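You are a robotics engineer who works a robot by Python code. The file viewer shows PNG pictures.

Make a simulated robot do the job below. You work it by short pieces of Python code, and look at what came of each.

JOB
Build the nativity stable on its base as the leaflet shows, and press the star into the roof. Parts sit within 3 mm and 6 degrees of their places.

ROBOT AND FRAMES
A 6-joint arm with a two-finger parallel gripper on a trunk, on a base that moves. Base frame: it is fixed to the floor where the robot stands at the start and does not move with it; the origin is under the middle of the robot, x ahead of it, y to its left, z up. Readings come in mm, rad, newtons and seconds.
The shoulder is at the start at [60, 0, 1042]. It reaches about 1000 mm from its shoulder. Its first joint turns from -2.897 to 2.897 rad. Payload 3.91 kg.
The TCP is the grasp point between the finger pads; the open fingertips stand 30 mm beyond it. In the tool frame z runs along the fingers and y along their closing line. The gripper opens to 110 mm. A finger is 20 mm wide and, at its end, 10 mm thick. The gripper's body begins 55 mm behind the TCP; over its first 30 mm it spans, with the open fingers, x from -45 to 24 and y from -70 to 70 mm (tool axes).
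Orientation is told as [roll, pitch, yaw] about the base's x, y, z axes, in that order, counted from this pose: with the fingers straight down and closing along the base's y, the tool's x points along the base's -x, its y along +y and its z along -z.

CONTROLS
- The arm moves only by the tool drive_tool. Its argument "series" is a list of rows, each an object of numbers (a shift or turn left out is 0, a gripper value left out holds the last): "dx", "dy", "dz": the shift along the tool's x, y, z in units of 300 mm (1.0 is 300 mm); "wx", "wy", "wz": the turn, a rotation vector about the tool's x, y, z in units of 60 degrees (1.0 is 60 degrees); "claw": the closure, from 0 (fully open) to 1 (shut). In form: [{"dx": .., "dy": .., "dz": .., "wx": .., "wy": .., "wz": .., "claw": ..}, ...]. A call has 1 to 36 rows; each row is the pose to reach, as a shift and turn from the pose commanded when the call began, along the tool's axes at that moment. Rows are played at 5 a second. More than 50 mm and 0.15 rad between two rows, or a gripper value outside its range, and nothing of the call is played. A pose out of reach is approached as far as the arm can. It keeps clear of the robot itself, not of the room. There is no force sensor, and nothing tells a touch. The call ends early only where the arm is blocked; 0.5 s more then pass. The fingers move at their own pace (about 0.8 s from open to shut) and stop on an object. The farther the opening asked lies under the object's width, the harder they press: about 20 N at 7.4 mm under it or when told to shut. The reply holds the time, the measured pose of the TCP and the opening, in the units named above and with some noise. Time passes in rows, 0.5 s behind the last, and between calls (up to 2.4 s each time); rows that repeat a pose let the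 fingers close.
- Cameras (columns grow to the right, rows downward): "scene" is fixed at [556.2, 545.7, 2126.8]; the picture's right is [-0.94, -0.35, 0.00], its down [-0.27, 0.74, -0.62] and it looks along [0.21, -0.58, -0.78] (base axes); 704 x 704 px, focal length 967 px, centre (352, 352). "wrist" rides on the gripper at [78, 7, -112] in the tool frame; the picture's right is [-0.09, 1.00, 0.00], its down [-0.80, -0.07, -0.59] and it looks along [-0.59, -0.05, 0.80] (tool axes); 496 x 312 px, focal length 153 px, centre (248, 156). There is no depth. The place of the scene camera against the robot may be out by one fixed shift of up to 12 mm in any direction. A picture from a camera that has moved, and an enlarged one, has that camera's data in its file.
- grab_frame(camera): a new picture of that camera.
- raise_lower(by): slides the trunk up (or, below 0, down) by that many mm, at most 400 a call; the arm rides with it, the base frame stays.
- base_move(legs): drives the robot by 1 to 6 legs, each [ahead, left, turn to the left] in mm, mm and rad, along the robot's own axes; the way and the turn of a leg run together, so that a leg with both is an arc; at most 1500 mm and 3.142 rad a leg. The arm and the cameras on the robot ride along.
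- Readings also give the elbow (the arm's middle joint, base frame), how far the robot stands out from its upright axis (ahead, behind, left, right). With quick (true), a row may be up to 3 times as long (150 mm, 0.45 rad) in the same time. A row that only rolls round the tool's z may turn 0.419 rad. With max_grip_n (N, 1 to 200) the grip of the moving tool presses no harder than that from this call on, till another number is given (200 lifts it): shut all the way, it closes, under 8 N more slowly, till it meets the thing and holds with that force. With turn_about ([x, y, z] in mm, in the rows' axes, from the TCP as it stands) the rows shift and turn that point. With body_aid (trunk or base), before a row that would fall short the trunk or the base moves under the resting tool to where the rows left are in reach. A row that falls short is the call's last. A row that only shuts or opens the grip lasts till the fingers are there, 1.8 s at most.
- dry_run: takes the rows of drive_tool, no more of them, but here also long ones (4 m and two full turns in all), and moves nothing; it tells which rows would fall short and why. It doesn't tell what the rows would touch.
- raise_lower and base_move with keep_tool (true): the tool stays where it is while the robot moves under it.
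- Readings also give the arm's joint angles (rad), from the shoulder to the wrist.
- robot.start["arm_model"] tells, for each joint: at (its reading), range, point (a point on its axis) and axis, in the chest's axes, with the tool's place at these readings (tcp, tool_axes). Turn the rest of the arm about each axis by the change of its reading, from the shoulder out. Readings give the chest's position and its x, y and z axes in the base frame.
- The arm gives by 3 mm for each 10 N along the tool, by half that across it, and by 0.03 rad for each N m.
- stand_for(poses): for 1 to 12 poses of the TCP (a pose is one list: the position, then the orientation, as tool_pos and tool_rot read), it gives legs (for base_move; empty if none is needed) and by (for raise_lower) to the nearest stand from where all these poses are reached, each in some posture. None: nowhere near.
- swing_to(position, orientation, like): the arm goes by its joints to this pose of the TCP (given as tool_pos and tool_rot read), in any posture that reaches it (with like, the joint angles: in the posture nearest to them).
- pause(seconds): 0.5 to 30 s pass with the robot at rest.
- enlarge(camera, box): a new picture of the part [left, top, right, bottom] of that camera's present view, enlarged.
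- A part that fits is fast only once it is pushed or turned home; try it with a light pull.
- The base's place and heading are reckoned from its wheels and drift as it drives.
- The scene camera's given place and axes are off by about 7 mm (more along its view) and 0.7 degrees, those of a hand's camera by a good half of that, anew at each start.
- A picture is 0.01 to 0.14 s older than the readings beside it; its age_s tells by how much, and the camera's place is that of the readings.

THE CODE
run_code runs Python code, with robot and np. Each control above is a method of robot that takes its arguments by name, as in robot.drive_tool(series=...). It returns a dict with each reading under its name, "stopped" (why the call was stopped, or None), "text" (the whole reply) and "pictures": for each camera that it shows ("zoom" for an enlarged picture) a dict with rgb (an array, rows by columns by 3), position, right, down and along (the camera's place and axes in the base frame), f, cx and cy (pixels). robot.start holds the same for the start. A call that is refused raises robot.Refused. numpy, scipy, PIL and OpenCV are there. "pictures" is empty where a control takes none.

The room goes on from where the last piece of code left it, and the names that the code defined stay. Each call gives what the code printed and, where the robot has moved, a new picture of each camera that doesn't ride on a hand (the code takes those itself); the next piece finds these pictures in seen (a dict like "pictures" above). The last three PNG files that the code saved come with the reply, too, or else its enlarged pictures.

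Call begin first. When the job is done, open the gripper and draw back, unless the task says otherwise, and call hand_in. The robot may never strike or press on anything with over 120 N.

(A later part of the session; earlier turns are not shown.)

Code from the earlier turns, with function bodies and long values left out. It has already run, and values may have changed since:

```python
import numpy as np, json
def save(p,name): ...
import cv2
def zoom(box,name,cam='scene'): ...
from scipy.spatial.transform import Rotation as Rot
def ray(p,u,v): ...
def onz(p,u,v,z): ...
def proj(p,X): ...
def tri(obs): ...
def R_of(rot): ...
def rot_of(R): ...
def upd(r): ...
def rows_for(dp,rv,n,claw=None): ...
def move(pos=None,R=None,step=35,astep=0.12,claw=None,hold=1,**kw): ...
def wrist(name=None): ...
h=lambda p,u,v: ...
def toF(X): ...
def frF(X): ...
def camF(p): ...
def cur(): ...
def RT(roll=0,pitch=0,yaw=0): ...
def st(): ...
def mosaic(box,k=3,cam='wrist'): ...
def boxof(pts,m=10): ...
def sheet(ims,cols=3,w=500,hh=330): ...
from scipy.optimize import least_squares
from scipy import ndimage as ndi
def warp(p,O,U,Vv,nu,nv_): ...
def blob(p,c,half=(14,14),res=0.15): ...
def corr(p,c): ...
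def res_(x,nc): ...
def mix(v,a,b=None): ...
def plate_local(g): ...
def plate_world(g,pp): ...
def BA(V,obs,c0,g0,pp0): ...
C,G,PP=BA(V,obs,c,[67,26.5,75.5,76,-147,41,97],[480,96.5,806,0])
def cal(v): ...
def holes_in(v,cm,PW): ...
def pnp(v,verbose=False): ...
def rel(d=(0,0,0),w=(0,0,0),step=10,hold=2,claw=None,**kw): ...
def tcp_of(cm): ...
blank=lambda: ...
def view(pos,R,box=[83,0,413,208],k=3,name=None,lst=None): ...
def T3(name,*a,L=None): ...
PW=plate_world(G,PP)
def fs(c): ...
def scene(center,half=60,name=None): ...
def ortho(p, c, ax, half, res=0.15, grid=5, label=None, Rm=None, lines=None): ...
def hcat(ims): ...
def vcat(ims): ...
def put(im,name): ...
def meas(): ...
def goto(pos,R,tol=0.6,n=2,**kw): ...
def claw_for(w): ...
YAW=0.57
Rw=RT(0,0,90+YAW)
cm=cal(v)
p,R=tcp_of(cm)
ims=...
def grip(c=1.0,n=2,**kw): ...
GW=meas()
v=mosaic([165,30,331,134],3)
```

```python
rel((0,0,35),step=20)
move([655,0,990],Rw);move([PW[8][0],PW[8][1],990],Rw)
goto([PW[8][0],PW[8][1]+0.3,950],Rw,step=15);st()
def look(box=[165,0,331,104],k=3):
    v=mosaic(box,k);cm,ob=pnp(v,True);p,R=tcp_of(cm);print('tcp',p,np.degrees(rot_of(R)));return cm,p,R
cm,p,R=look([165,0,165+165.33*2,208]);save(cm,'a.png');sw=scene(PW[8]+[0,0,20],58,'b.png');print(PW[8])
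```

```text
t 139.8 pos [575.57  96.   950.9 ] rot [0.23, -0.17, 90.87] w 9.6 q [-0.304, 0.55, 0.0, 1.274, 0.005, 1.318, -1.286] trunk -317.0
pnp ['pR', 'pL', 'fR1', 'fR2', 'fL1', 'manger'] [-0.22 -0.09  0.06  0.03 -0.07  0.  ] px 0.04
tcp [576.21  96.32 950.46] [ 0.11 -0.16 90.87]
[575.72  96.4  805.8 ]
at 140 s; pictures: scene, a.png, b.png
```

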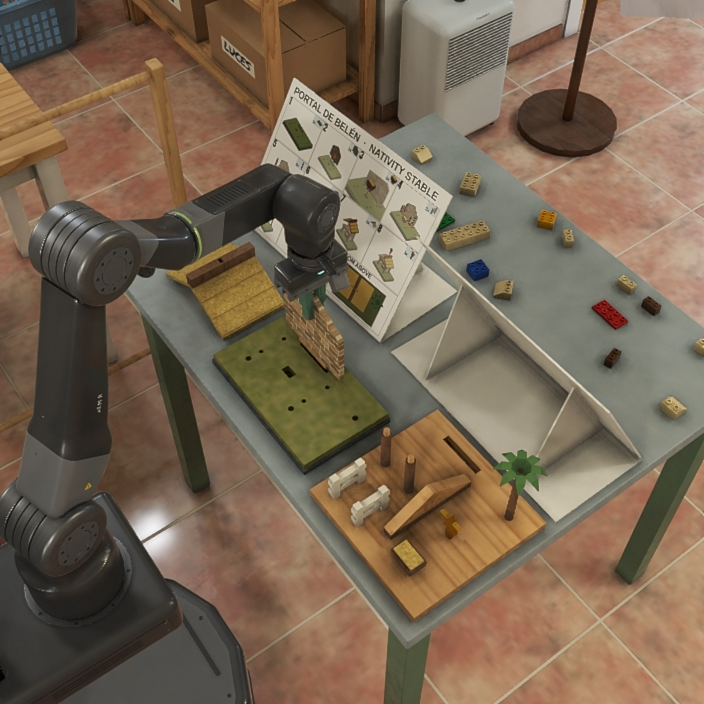

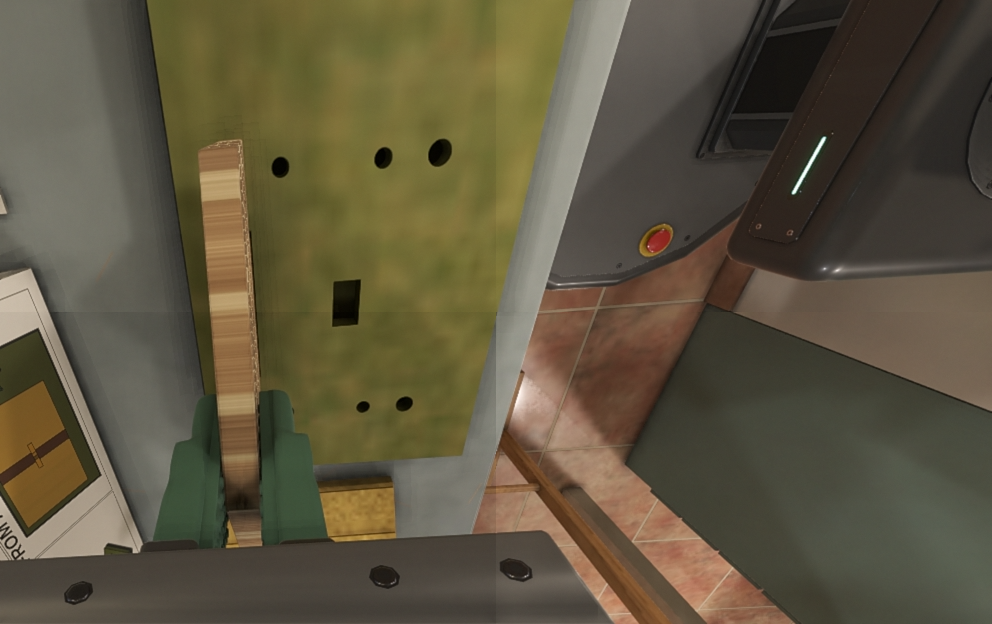

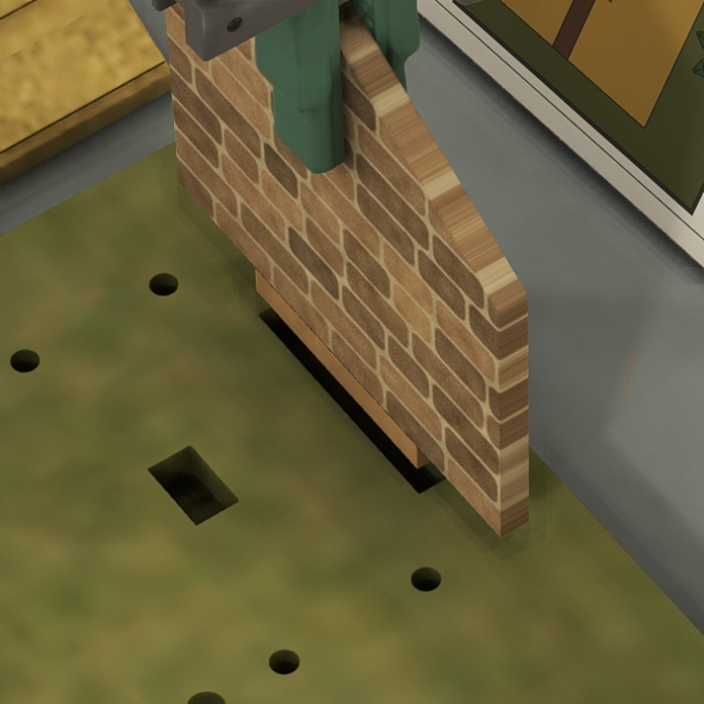

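```python
RP=Rot.from_euler('z',PP[3]*0.01).as_matrix()
def edge_pts(cam,segs,rad=4,spacing=6,minc=6):
    img=cv2.GaussianBlur(np.asarray(cam['rgb']).astype(np.float32),(0,0),0.8);out=[]
    ts=np.arange(-rad-1,rad+1.01,0.25)
    for si,(a,b) in enumerate(segs):
        ua,ub=proj(cam,a),proj(cam,b);Lg=np.linalg.norm(ub-ua)
        if Lg<1: continue
        d=(ub-ua)/Lg;nrm=np.array([-d[1],d[0]]);n=max(1,int(Lg/spacing))
        for s_ in (np.arange(n)+.5)/n:
            u=ua+(ub-ua)*s_
            P=u[None,None]+ts[:,None,None]*nrm+np.array([-1.,0,1])[None,:,None]*d-0.5
            if P.min()<0 or P[...,0].max()>img.shape[1]-1 or P[...,1].max()>img.shape[0]-1: continue
            pr=np.stack([ndi.map_coordinates(img[...,k],[P[...,1],P[...,0]],order=1).mean(1) for k in range(3)],1)
            g=np.linalg.norm(pr[6:]-pr[:-6],axis=1)/1.5;tt=ts[3:-3]
            k=np.argmax(g*np.exp(-0.5*(tt/rad)**2*0.7))
            if g[k]<minc or k<2 or k>len(g)-3: continue
            lo=k
            while lo>0 and g[lo-1]>0.6*g[k]: lo-=1
            hi=k
            while hi<len(g)-1 and g[hi+1]>0.6*g[k]: hi+=1
            w=g[lo:hi+1]-0.6*g[k];t0=(tt[lo:hi+1]*w).sum()/w.sum()
            out.append((si,u+nrm*t0))
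    return out
def fit(model,x0,sig,cams,rads=(8,5,3,2.5),sp=6,sigpx=0.8,minc=4):
    x=np.array(x0,float);x0=x.copy();sig=np.array(sig,float)
    for rad in rads:
        E=[edge_pts(cam,model(x,ci,cam),rad,sp,minc) for ci,cam in enumerate(cams)]
        def f(x):
            out=[]
            for ci,cam in enumerate(cams):
                if not E[ci]: continue
                sg=proj(cam,np.array(model(x,ci,cam)));I=[e[0] for e in E[ci]];U=np.array([e[1] for e in E[ci]])
                a=sg[I,0];d=sg[I,1]-a;d/=np.linalg.norm(d,axis=1)[:,None]
                out.append((d[:,0]*(U-a)[:,1]-d[:,1]*(U-a)[:,0])/sigpx)
            return np.concatenate(out+[(x-x0)/sig])
        s=least_squares(f,x,loss='cauchy',f_scale=1.5);x=s.x
    sd=np.sqrt(np.diag(np.linalg.pinv(s.jac.T@s.jac)))
    print('fit',x,'\n sd',sd,'n',[len(e) for e in E],'med px',np.round(np.median(np.abs(s.fun[:-len(x)]))*sigpx,2))
    return x,E
def overlay(cam,segs,E=None,zoomf=2,pad=25,maxs=760):
    uv=proj(cam,np.array(segs)).reshape(-1,2);H,Wd=cam['rgb'].shape[:2]
    l,t=np.maximum(0,np.floor(uv.min(0)-pad)).astype(int);rr,b=np.minimum([Wd,H],np.ceil(uv.max(0)+pad)).astype(int)
    zf=min(zoomf,maxs/max(rr-l,b-t))
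    im=cv2.resize(np.asarray(cam['rgb'])[t:b,l:rr],None,fx=zf,fy=zf,interpolation=cv2.INTER_CUBIC);ov=im.copy()
    P=lambda u:tuple(np.round(((u-[l,t])*zf-0.5)*16).astype(int).tolist())
    for a,b_ in proj(cam,np.array(segs)): cv2.line(ov,P(a),P(b_),(0,255,255),1,cv2.LINE_AA,4)
    for si,u in (E or []): cv2.circle(ov,P(u),16,(255,0,0),-1,cv2.LINE_AA,4)
    return cv2.addWeighted(im,.3,ov,.7,0)
def posed(segs,org,x,Rb=None):
    # x[:3] shift (plate axes) from org, x[3:6] rotation vector in degrees
    Rb=RP if Rb is None else Rb
    Rr=Rot.from_rotvec(np.radians(x[3:6])).as_matrix()
    return (np.array(segs,float)@Rr.T+x[:3])@Rb.T+org
def wall_model(x,ci,cam):
    w,t,hs,hp,tw,td=x[6:12];w/=2;t/=2;tw/=2
    if ci==0: s=[[(-t,-tw+2,-td),(-t,tw-2,-td)],[(-t,tw,-td+2),(-t,tw,-1)],[(-t,-w+2,0),(-t,-tw-12,0)],[(-t,tw+3,0),(-t,w-2,0)],[(-t,w,3),(-t,w,hs-10)],[(t,-w,3),(t,-w,hs-3)],[(-t+1,-w,0),(t-1,-w,0)],[(t,-w+3,hs+3*(hp-hs)/w),(t,-w*.25,hs+.75*(hp-hs))],[(-t,-tw,-td+2),(-t,-tw,-1)]]
    else: s=[[(t,-w+2,hs+2*(hp-hs)/w),(t,-w*.4,hs+.6*(hp-hs))],[(-t,-w+3,0),(-t,-tw-5,0)],[(-t+1,-w,0),(0,-w,0)]]
    return posed(s,PW[8],x)
xw,E=fit(wall_model,[0,0,19,0,0,0,158,10,100,142,80,12],[2,2,2,1,1,1,2,.3,2,2,2,2],[sw,cm])
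put(hcat([overlay(c_,wall_model(xw,i,c_),E[i],3) for i,c_ in enumerate([sw,cm])]),'a.png')
```

```text
fit [  0.47   1.04  20.     0.4    0.14   0.23 158.71   9.75  99.58 144.19  79.83  10.94] 
 sd [0.11 0.14 0.22 0.12 0.08 0.06 0.3  0.13 0.35 0.48 0.76 0.15] n [174, 49] med px 0.1
at 140 s; pictures: a.png
```

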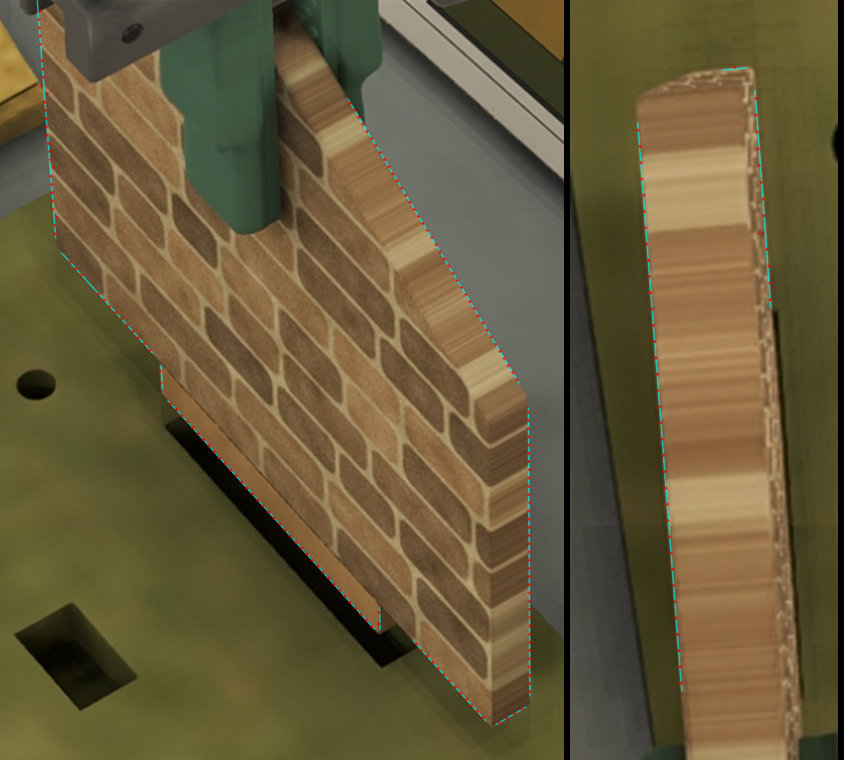

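```python
def adjust(x,org,z,gain=1.0,rg=1.0,Rb=None,step=4,off=(0,0)):
    Rb=RP if Rb is None else Rb
    p,R=meas();q=org+Rb@x[:3];w=-Rb@np.array(x[3:6])*rg;Rr=Rot.from_rotvec(np.radians(w)).as_matrix()
    sh=Rb@np.array([(off[0]-x[0])*gain,(off[1]-x[1])*gain,z-x[2]])
    d=sh+(Rr@(p-q)-(p-q));return rel(d,w,step=step)
adjust(xw,PW[8],13)
def wall_meas(z):
    global xw,cm,sw,E
    cm,p,R=look([165,0,165+165.33,208]);sw=scene(PW[8]+[0,0,20],58)
    xw,E=fit(wall_model,[0,0,z,0,0,0,*WD],[2,2,2,1,1,1]+[.02]*6,[sw,cm],rads=(5,3,2.5))
    put(hcat([overlay(c_,wall_model(xw,i,c_),E[i],3) for i,c_ in enumerate([sw,cm])]),'a.png')
WD=xw[6:].copy()
wall_meas(13)
```

```text
pnp ['pR', 'pL', 'fR1', 'fR2', 'fL1', 'manger'] [-0.76 -0.29  0.02  0.08 -0.09 -0.15] px 0.04
tcp [575.68  96.52 943.41] [-0.19  0.12 90.36]
fit [  0.58   0.53  13.02   0.07  -0.17  -0.26 158.71   9.75  99.58 144.19  79.83  10.94] 
 sd [0.06 0.11 0.14 0.08 0.02 0.03 0.02 0.02 0.02 0.02 0.02 0.02] n [174, 49] med px 0.09
at 141 s; pictures: scene, a.png
```

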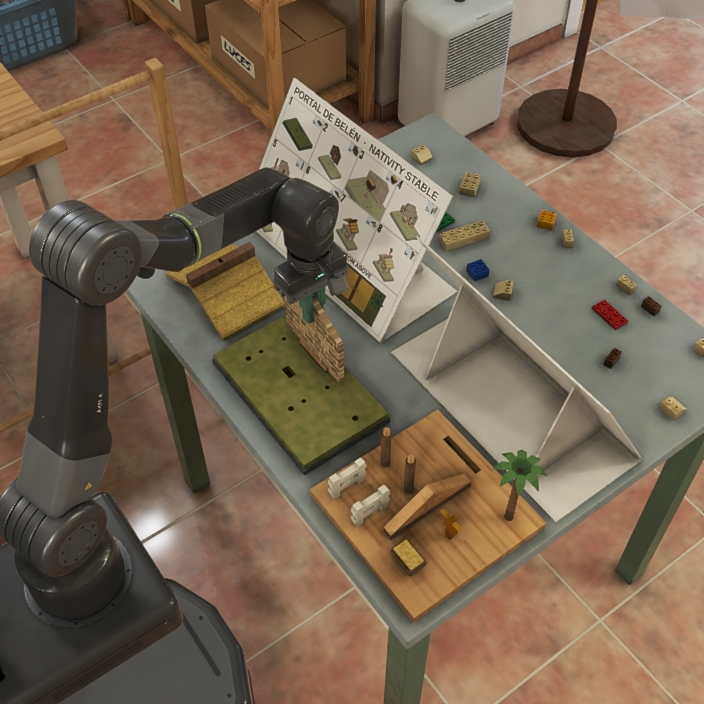

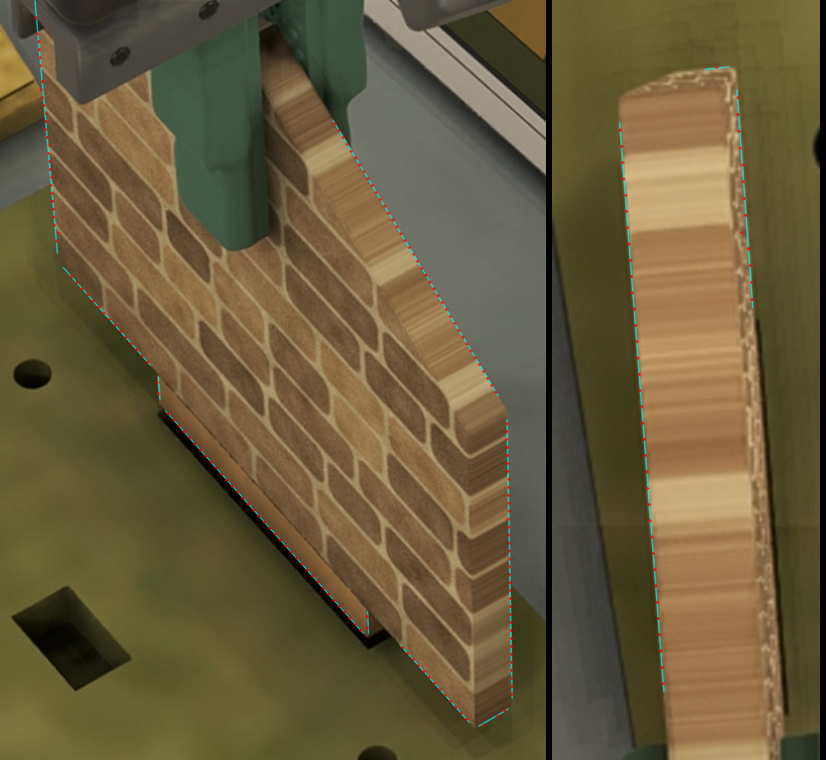

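```python
adjust(xw,PW[8],12,gain=0.9,rg=0.4);wall_meas(12)
if abs(xw[0])>0.3 or abs(xw[1])>0.6:
    adjust(xw,PW[8],11.8,gain=0.7,rg=0.3);wall_meas(12)
adjust(xw,PW[8],7,gain=0.5,rg=0,step=1.5);wall_meas(8)
```

```text
pnp ['pR', 'pL', 'fR1', 'fR2', 'fL1', 'manger'] [-0.64  0.03 -0.21  0.02 -0.06 -0.12] px 0.07
tcp [576.04  96.04 943.28] [-0.17  0.09 90.35]
fit [  0.95   0.31  12.82   0.07  -0.18  -0.27 158.71   9.75  99.57 144.19  79.83  10.94] 
 sd [0.06 0.11 0.14 0.08 0.02 0.03 0.02 0.02 0.02 0.02 0.02 0.02] n [173, 49] med px 0.1
pnp ['pR', 'pL', 'fR1', 'fR2', 'fL1', 'manger'] [-0.31 -0.01 -0.92  0.06 -0.03 -0.02] px 0.08
tcp [575.32  95.52 941.93] [-0.16  0.15 90.36]
fit [  0.24  -0.26  11.41   0.08  -0.18  -0.27 158.71   9.75  99.58 144.19  79.83  10.94] 
 sd [0.06 0.12 0.14 0.08 0.02 0.03 0.02 0.02 0.02 0.02 0.02 0.02] n [175, 49] med px 0.1
pnp ['pR', 'pL', 'fR1', 'fR2', 'fL1', 'manger'] [-0.2   0.34 -0.34 -0.04  0.01 -0.04] px 0.06
tcp [575.53  96.02 937.07] [-0.07  0.17 90.37]
fit [  0.13   0.04   6.73   0.08  -0.03  -0.25 158.71   9.75  99.58 144.19  79.83  10.94] 
 sd [0.06 0.12 0.14 0.09 0.03 0.03 0.02 0.02 0.02 0.02 0.02 0.02] n [146, 49] med px 0.12
at 143 s; pictures: scene, a.png
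```

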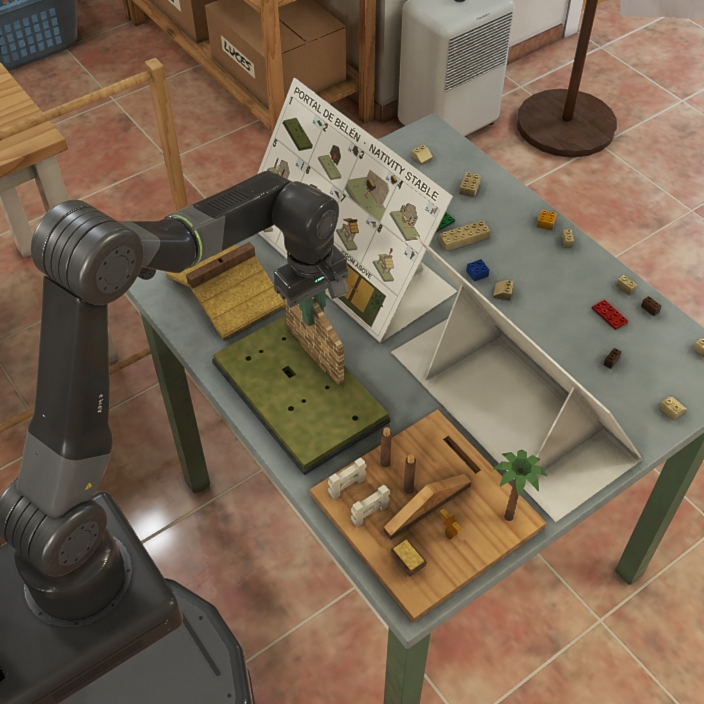

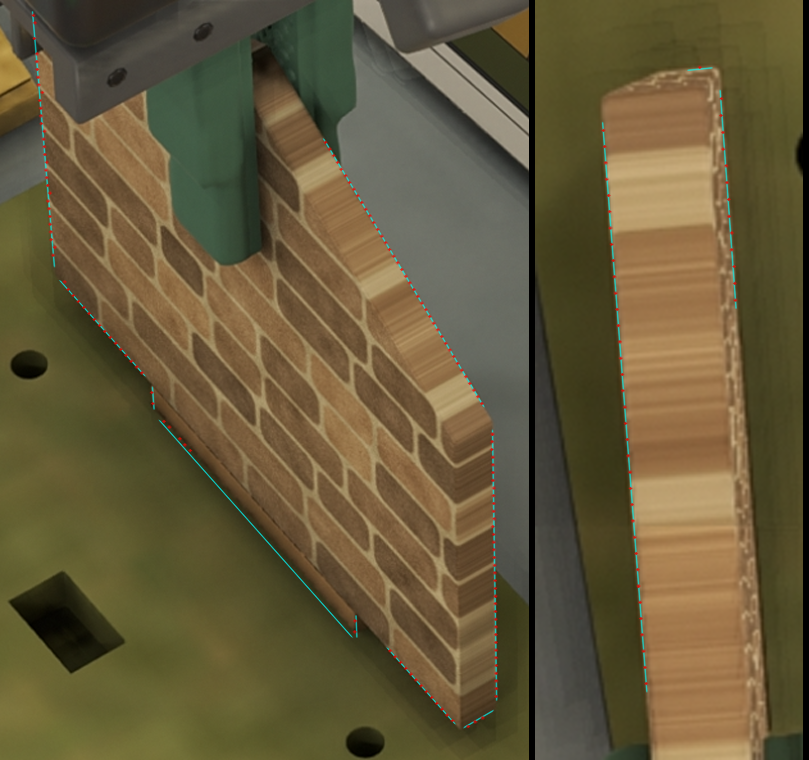

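```python
rel((0,0,-6.5),step=2);wall_meas(0.5)
rel((0,0,-3),step=1.5);wall_meas(0)
```

```text
pnp ['pR', 'pL', 'fR1', 'fR2', 'fL1', 'manger'] [-0.38  0.29 -0.24 -0.06 -0.11  0.07] px 0.05
tcp [575.21  96.12 931.19] [-0.11  0.26 90.4 ]
fit [  0.14   0.29   0.16  -0.01  -0.14  -0.26 158.71   9.75  99.57 144.19  79.83  10.94] 
 sd [0.07 0.13 0.15 0.09 0.03 0.03 0.02 0.02 0.02 0.02 0.02 0.02] n [136, 49] med px 0.15
pnp ['pR', 'pL', 'fR1', 'fR2', 'fL1', 'manger'] [-0.74 -0.05 -0.22  0.04 -0.14 -0.02] px 0.06
tcp [574.64  95.92 931.31] [-0.36  0.18 90.39]
fit [ -0.02   0.06   0.57   0.01  -0.35  -0.26 158.71   9.75  99.58 144.19  79.83  10.94] 
 sd [0.06 0.12 0.15 0.09 0.03 0.03 0.02 0.02 0.02 0.02 0.02 0.02] n [136, 49] med px 0.13
at 145 s; pictures: scene, a.png
```

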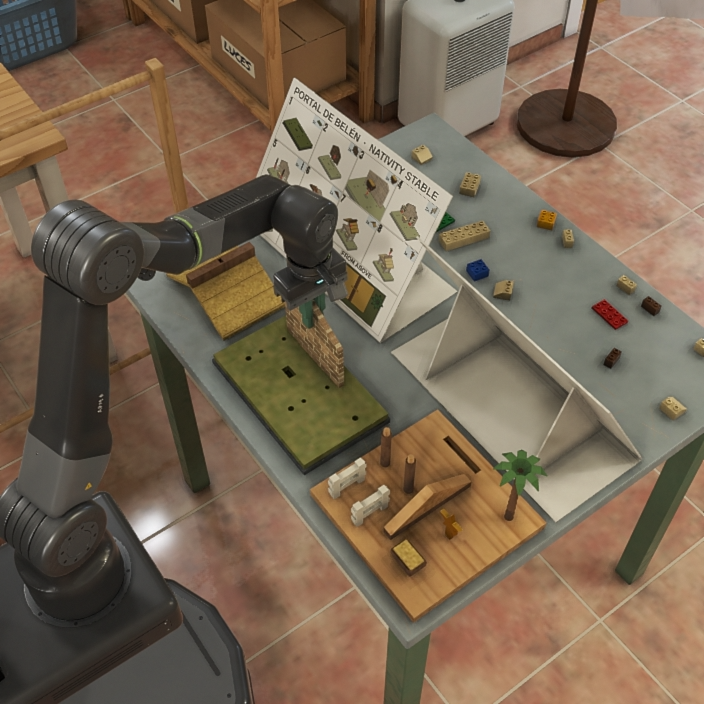

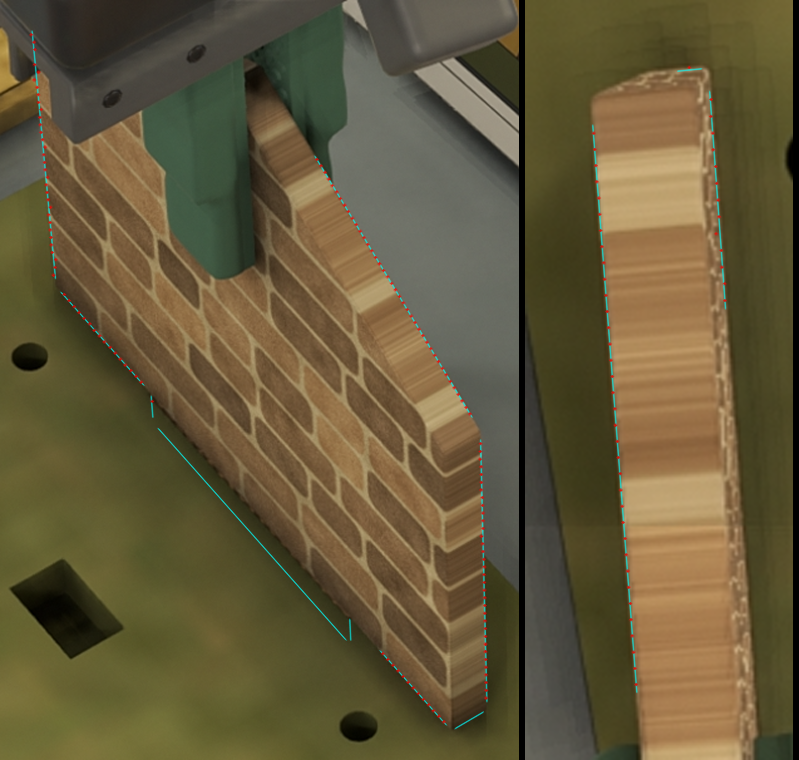

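```python
rel((0,0,2.5),step=3);grip(claw_for(36),2);st()
rel((0,0,70),step=20)
move([500,-100,1020],RT(0,0,30))
MV=[]
view([470,-304,920],RT(0,0,0),box=[207,40,207+82.67,40+104],k=6,lst=MV)
view([440,-304,880],RT(0,-20,0),box=[207,60,207+82.67,60+104],k=6,lst=MV)
sm=scene([470,-304,815],30)
m0,m1=cal(MV[0]),cal(MV[1])
put(hcat([m0['rgb'],m1['rgb'],sm['rgb']]),'a.png')
put(hcat([ortho(m0,[470,-304,827],'yx',(35,30),res=.12),ortho(m1,[455.5,-304,815],'yz',(35,25),res=.12)]),'b.png')
```

```text
t 147.1 pos [574.4   97.02 929.9 ] rot [0.11, 0.63, 90.41] w 35.8 q [-0.311, 0.565, 0.0, 1.314, -0.01, 1.265, -1.267] trunk -317.0
t 153.9 pos [ 471.75 -302.72  919.3 ] rot [-0.06, -0.06, 0.11] w 35.8 q [0.511, 0.555, 0.0, 1.36, -0.002, 1.225, -0.517] trunk -317.0
t 155.1 pos [ 439.27 -304.3   878.4 ] rot [0.4, -19.88, 0.0] w 35.8 q [0.642, 0.471, 0.0, 1.607, 0.295, 0.806, -0.826] trunk -317.0
at 155 s; pictures: scene, a.png, b.png
```

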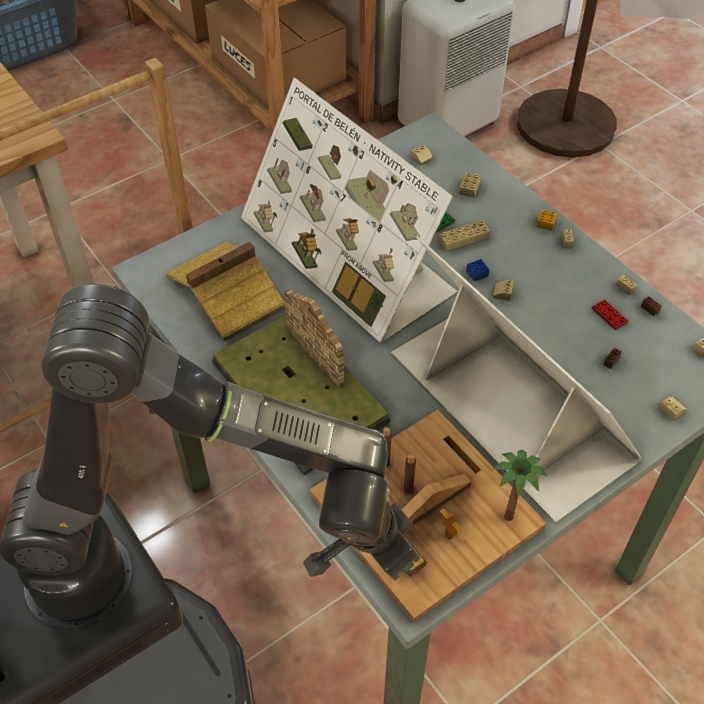

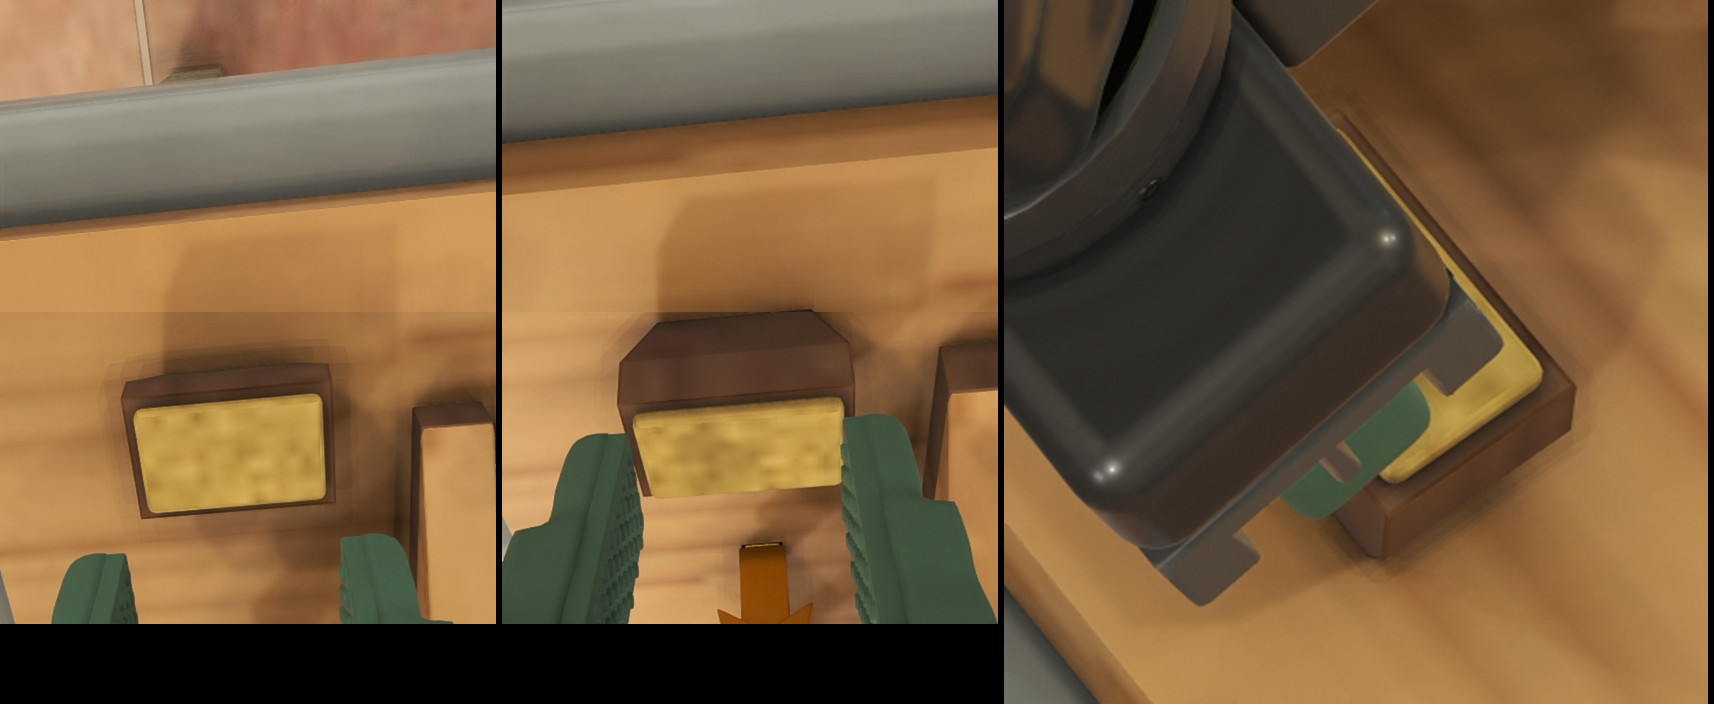

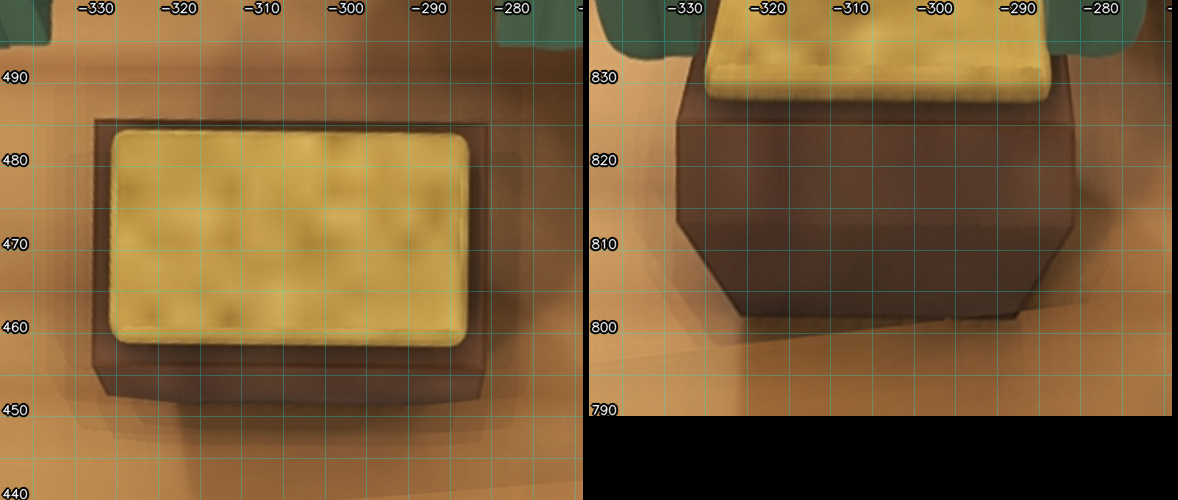

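```python
Rm15=RT(0,-15,YAW);zt=Rm15[:,2]
gp=np.array([471.3,-304.5,819])-16*zt
goto(gp+[0,0,45],Rm15,claw=claw_for(60))
goto(gp,Rm15,step=12);st();print(gp,meas()[0])
v=mosaic([165,80,331,184],3);c_=cal(v);p,R=tcp_of(c_)
put(hcat([v['rgb'],ortho(c_,p+R@[10,0,10],'yx',(50,25),res=0.15,Rm=R)]),'a.png')
```

```text
t 160.0 pos [ 468.09 -305.16  835.3 ] rot [-0.06, -15.24, 0.57] w 59.6 q [0.581, 0.595, 0.0, 1.566, 0.209, 0.768, -0.73] trunk -317.0
[ 467.16 -304.54  834.45] [ 468.21 -304.72  834.79]
at 160 s; pictures: scene, a.png
```

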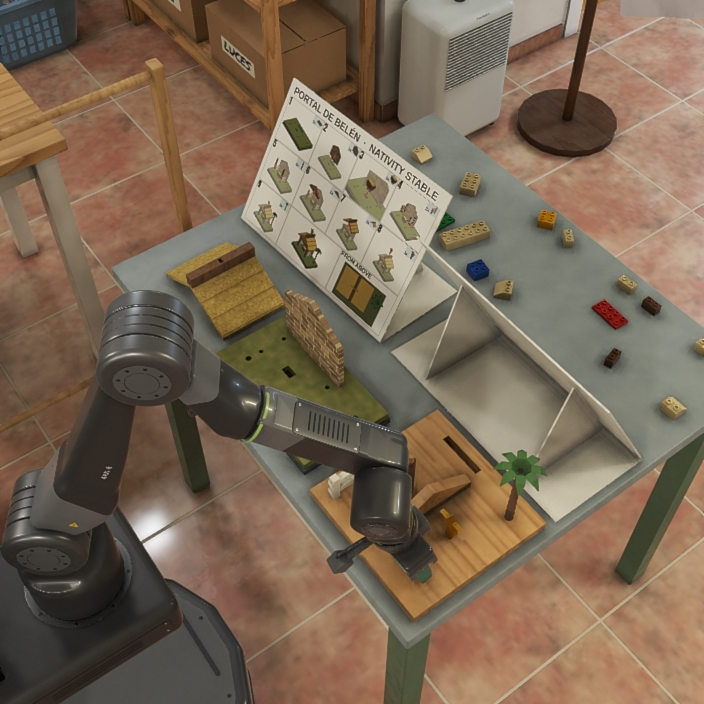

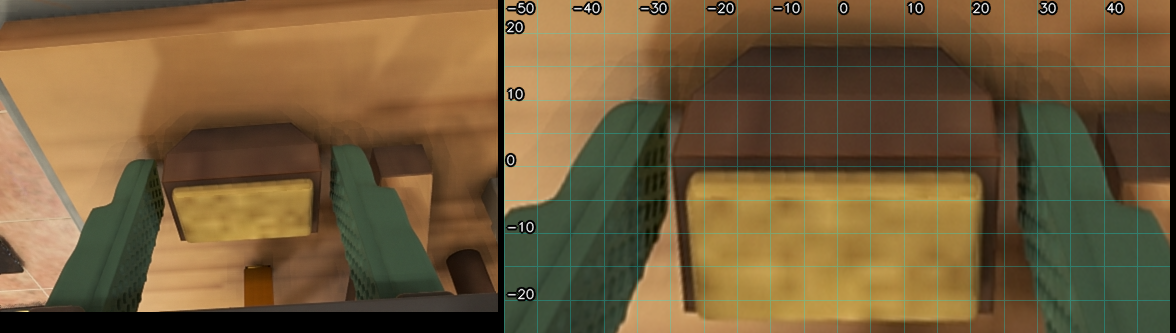

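```python
grip(1.0,3);st();GM=meas();print(GM[0],np.degrees(rot_of(GM[1])))
rel((0,0,6),step=3);rel((0,0,24),step=6);st()
rel((0,0,80),step=30)
move([480,0,950],Rm15);move([PW[7][0]-4,PW[7][1],900],Rm15)
goto([PW[7][0]-3.2,PW[7][1],843.8+20],Rm15,step=15);st()
cm,p,R=look([165,40,165+165.33,40+104]);z6=mosaic([207,90,207+82.67,90+104],6);sw=scene(PW[7]+[0,0,20],40)
put(hcat([cm['rgb'],z6['rgb'],sw['rgb']]),'a.png')
```

```text
t 161.2 pos [ 467.12 -306.05  834.7 ] rot [0.11, -15.13, 0.57] w 46.8 q [0.583, 0.597, 0.0, 1.562, 0.211, 0.775, -0.733] trunk -317.0
[ 466.96 -305.4   834.72] [  0.11 -15.1    0.57]
t 163.4 pos [ 468.23 -304.46  864.6 ] rot [-0.06, -14.95, 0.69] w 46.8 q [0.579, 0.55, 0.0, 1.536, 0.195, 0.845, -0.709] trunk -317.0
t 171.4 pos [517.99  96.18 862.8 ] rot [-0.06, -15.07, 0.63] w 46.8 q [-0.38, 0.454, 0.0, 1.763, -0.147, 0.684, 0.469] trunk -317.0
pnp ['pR', 'pL', 'fR1', 'fL1', 'fL2'] [-0.6   0.59 -0.88 -0.   -0.09 -0.07] px 0.06
tcp [517.66  96.01 864.04] [ -0.05 -15.02   0.59]
at 171 s; pictures: scene, a.png
```

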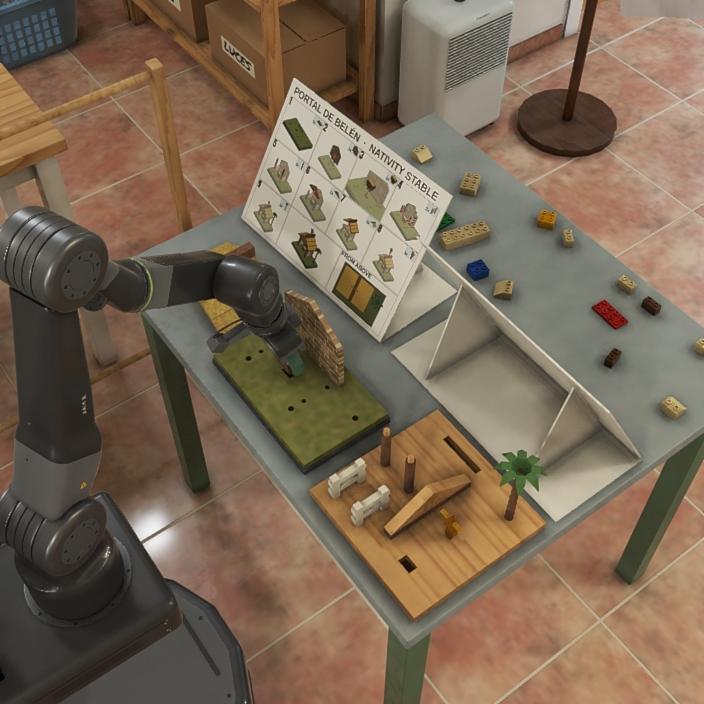

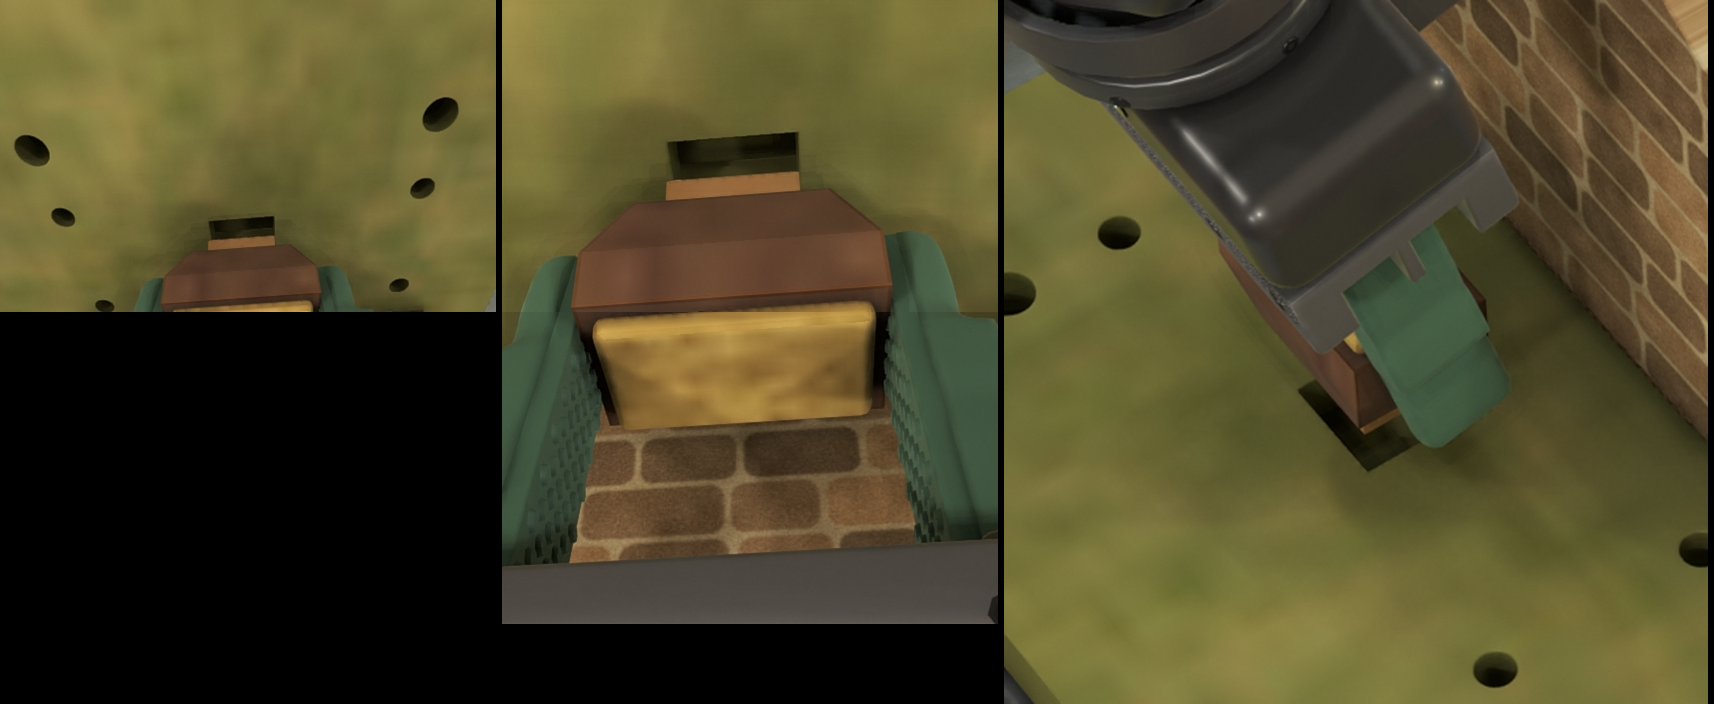

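```python
def same(cm,z):
    q=dict(z)
    for k in('position','right','down','along'): q[k]=cm[k]
    return q
def manger_model(x,ci,cam):
    a,b,td,bx,by,tx,ty,h1,h2=x[6:15];a/=2;b/=2;bx/=2;by/=2;tx/=2;ty/=2
    if ci==0: s=[[(-a+.5,-b,-td),(-a+5,-b,-td)],[(-bx,-by+1,0),(-bx,by-3,0)],[(-tx,-ty,h1+1),(-tx,-ty,h2-1)],[(-tx+.5,-ty,h2),(-tx+3,-ty,h2)],[(-tx,-ty+1,h2),(-tx,-ty+9,h2)],[(-bx+.5,-by,0),(-bx+5,-by,0)]]
    else:
        s=[[(-a,-b+1,-td),(-a,b-1,-td)],[(-bx,-by+1,0),(-bx,by-1,0)],[(-tx,-ty+1,h2),(-tx,ty-1,h2)]]
        for g in(-1,1): s+=[[(-a,g*b,-td+.5),(-a,g*b,-td+3.5)],[(-tx,g*ty,h1+1),(-tx,g*ty,h2-1)],[np.array([-bx,g*by,0])*.9+.1*np.array([-tx,g*ty,h1]),np.array([-bx,g*by,0])*.1+.9*np.array([-tx,g*ty,h1])]]
    return posed(s,PW[7],x)
z6=same(cm,z6)
xm,E=fit(manger_model,[0.8,0.4,20.2,0,0,0,13.8,23.5,11,22,33,29.7,47.3,16.2,28.2],[.7,.7,.5,.5,.5,.5,.1,1,.3,2,2,.7,.5,1,.7],[sw,z6],rads=(9,6,4,3),sp=4)
put(hcat([overlay(c_,manger_model(xm,i,c_),E[i],3) for i,c_ in enumerate([sw,z6])]),'a.png')
```

```text
fit [-0.2  -0.11 21.56 -0.01  0.08 -0.01 13.81 23.87 10.27 21.75 33.9  29.75 47.86 16.02 27.88] 
 sd [0.13 0.05 0.11 0.1  0.36 0.1  0.1  0.14 0.18 0.28 0.16 0.44 0.05 0.16 0.13] n [57, 206] med px 0.09
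at 171 s; pictures: a.png
```

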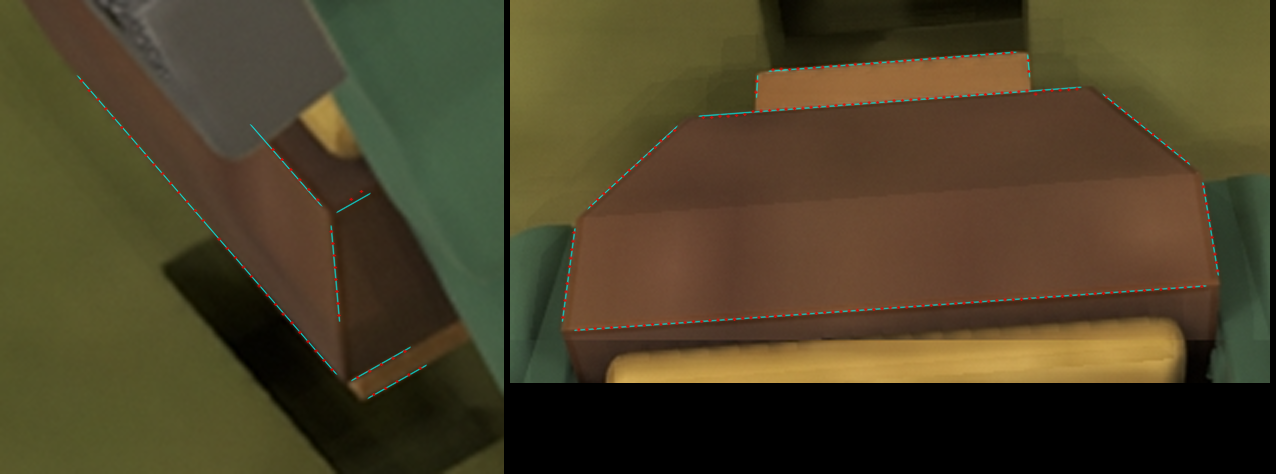

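```python
MD=xm[6:].copy()
def part_meas(model,D,z,org,box6,box3,half=40,x0=None,sig=[1,1,1,.5,.3,.5],rads=(7,4,3),sp=4,sc=None):
    global cm,sw,E,z6
    cm,p,R=look(box3);z6=same(cm,mosaic(box6,6));sw=scene(org+[0,0,20] if sc is None else sc,half)
    x0=[0,0,z,0,0,0] if x0 is None else x0
    x,E=fit(model,[*x0,*D],list(sig)+[.01]*len(D),[sw,z6],rads=rads,sp=sp)
    put(hcat([overlay(c_,model(x,i,c_),E[i],3,pad=40) for i,c_ in enumerate([sw,z6])]),'a.png')
    return x
mm=lambda z:part_meas(manger_model,MD,z,PW[7],[207,95,207+82.67,95+52],[130,60,130+165.33*1.5,60+104])
adjust(xm,PW[7],12,rg=0);xm=mm(12)
for i in range(2):
    if abs(xm[0])<0.25 and abs(xm[1])<0.35: break
    adjust(xm,PW[7],11.6,gain=.7,rg=0);xm=mm(11.6)
```

```text
pnp ['pR', 'pL', 'fR1', 'fR2', 'fL1', 'fL2', 'palm'] [-0.14 -0.56  0.36  0.13 -0.04  0.04] px 0.05
tcp [517.27  95.64 855.13] [ -0.02 -14.95   0.6 ]
fit [-0.79 -0.45 12.81 -0.01  0.17 -0.03 13.81 23.87 10.27 21.75 33.9  29.75 47.86 16.02 27.88] 
 sd [0.04 0.04 0.05 0.09 0.05 0.08 0.01 0.01 0.01 0.01 0.01 0.01 0.01 0.01 0.01] n [56, 202] med px 0.11
pnp ['pR', 'pL', 'fR1', 'fR2', 'fL1', 'fL2', 'palm'] [ 0.24  0.03 -0.11  0.1  -0.03  0.02] px 0.07
tcp [518.02  95.98 854.44] [ -0.01 -15.     0.61]
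fit [ 0.11 -0.12 11.95 -0.    0.18 -0.02 13.81 23.87 10.27 21.75 33.9  29.75 47.86 16.02 27.88] 
 sd [0.04 0.04 0.05 0.09 0.05 0.08 0.01 0.01 0.01 0.01 0.01 0.01 0.01 0.01 0.01] n [54, 201] med px 0.09
at 173 s; pictures: scene, a.png
```

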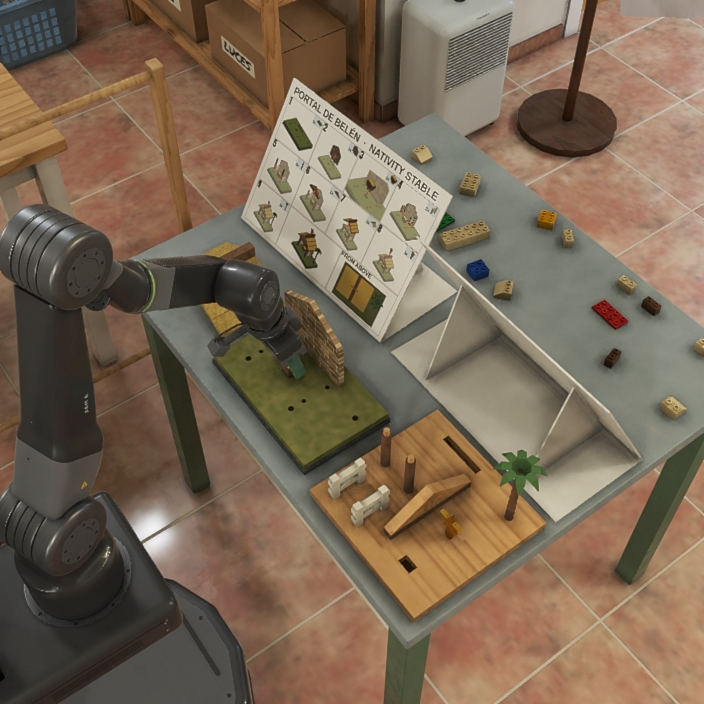

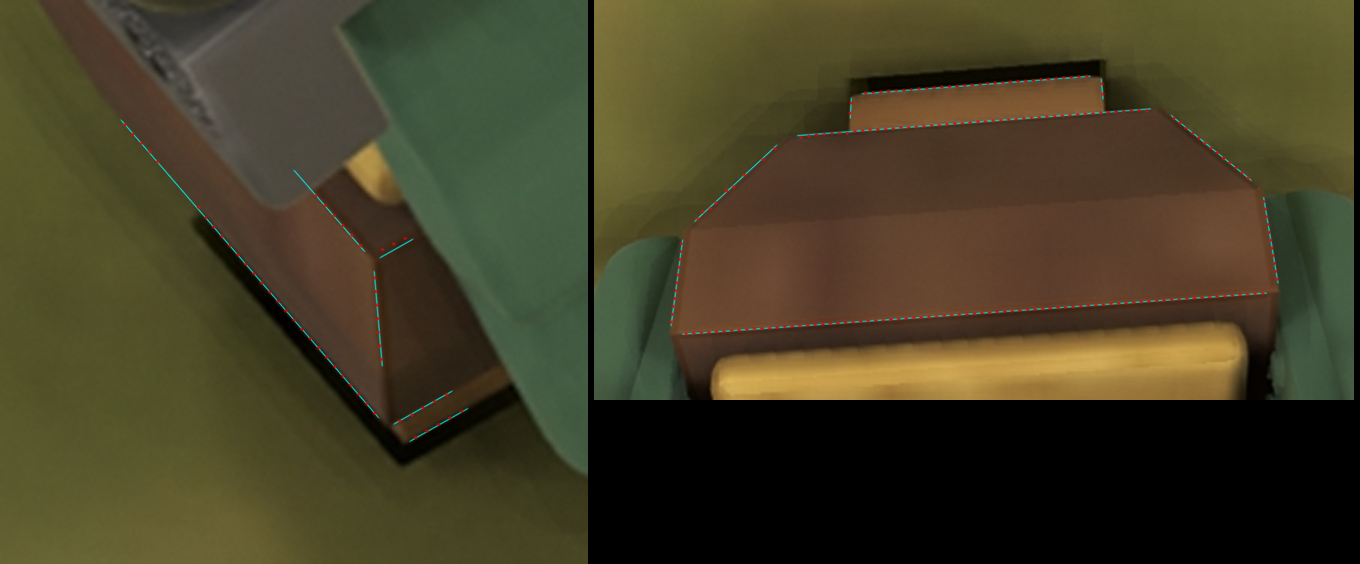

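```python
adjust(xm,PW[7],7,gain=0,rg=0,step=1.5);xm=mm(7)
if xm[2]<8.3:
    rel((0,0,-xm[2]-2),step=2);xm=mm(0)
```

```text
pnp ['pR', 'pL', 'fR1', 'fR2', 'fL1', 'fL2', 'palm'] [-0.23  0.93  0.14  0.06 -0.03 -0.08] px 0.1
tcp [518.08  96.15 848.62] [ -0.05 -14.99   0.61]
fit [ 0.34 -0.26  6.02 -0.45  0.1  -0.45 13.8  23.87  9.68 21.75 33.9  29.75 47.86 16.02 27.88] 
 sd [0.04 0.07 0.07 0.14 0.07 0.12 0.01 0.01 0.06 0.01 0.01 0.01 0.01 0.01 0.01] n [48, 204] med px 0.16
pnp ['pR', 'pL', 'fR1', 'fL1', 'fL2', 'palm'] [-0.43  0.73 -0.24  0.03 -0.02 -0.01] px 0.06
tcp [518.08  96.51 842.74] [ -0.09 -15.01   0.63]
fit [ 0.46  0.06  0.   -0.6   0.1  -0.58 13.81 23.87 10.27 21.75 33.9  29.75 47.86 16.02 27.88] 
 sd [0.08 0.1  0.09 0.19 0.08 0.18 0.01 0.01 0.01 0.01 0.01 0.01 0.01 0.01 0.01] n [45, 163] med px 0.24
at 176 s; pictures: scene, a.png
```

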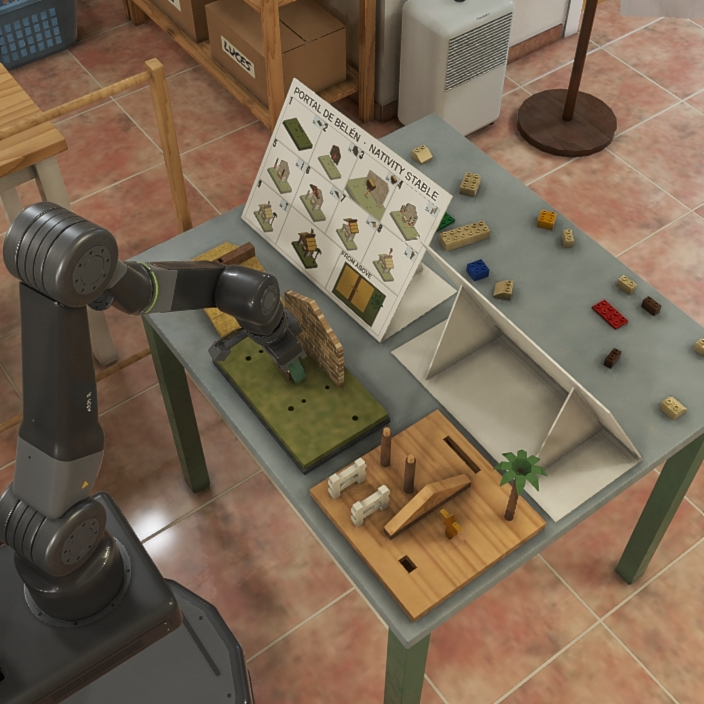

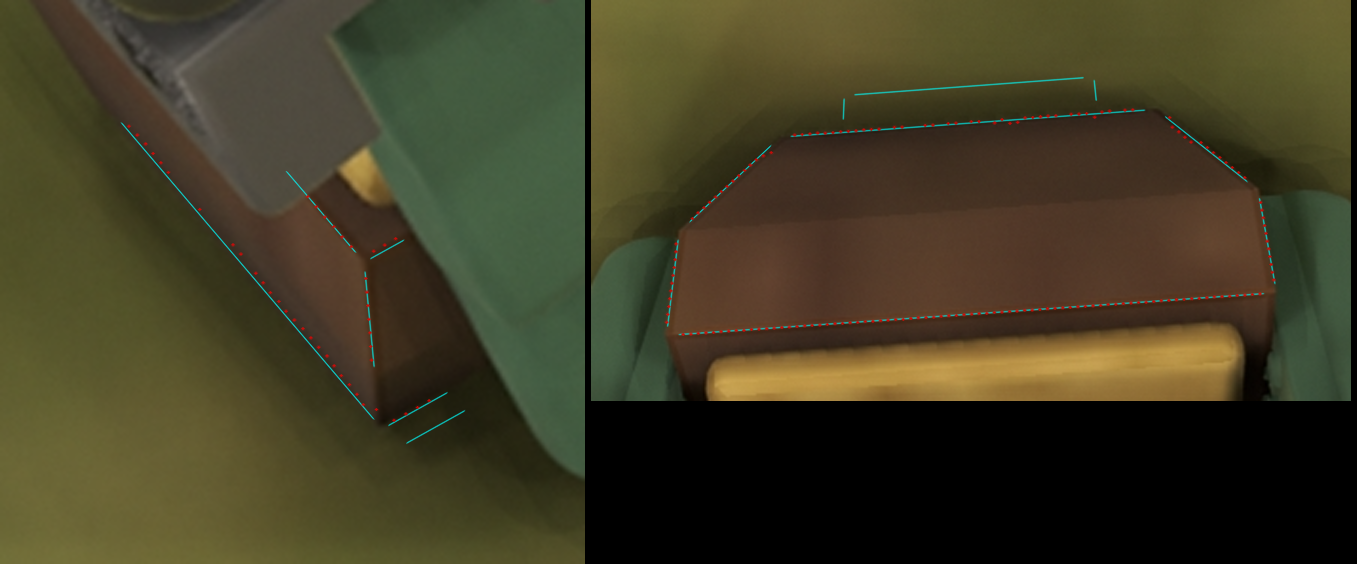

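```python
rel((0,0,1.2));grip(claw_for(62),2);rel(-zt*60,step=15);st()
move([470,40,980],RT(0,-10,0))
sf=scene([474,-174,825],40)
FV=[]
view([475,-110,900],RT(0,0,-90),box=[165,52,165+165.33,52+156],k=6,lst=FV,name='a.png')
move([475,-150,950],RT(0,0,-45))
view([474,-174,930],RT(0,0,0),box=[165,52,165+165.33,52+104],k=6,lst=FV,name='b.png')
f0,f1=cal(FV[0]),cal(FV[1])
put(vcat([hcat([ortho(f0,[473,-140,825],'xz',(45,35),res=.15),ortho(sf,[473,-148.5,825],'xz',(45,35),res=.15)]),ortho(f1,[474,-174,846],'yx',(70,40),res=.15)]),'c.png')
```

```text
t 180.3 pos [503.84  95.04 899.1 ] rot [-0.06, -15.07, 0.63] w 62.0 q [-0.393, 0.365, 0.0, 1.758, -0.14, 0.778, 0.466] trunk -317.0
t 185.1 pos [ 477.45 -110.32  899.9 ] rot [-0.23, -0.17, -90.25] w 62.0 q [0.113, 0.422, 0.0, 1.63, -0.005, 1.093, 1.459] trunk -317.0
t 189.5 pos [ 474.58 -173.78  932.4 ] rot [-0.17, -0.17, 0.29] w 62.0 q [0.258, 0.414, 0.0, 1.534, -0.003, 1.189, -0.265] trunk -317.0
at 190 s; pictures: scene, a.png, b.png, c.png
```

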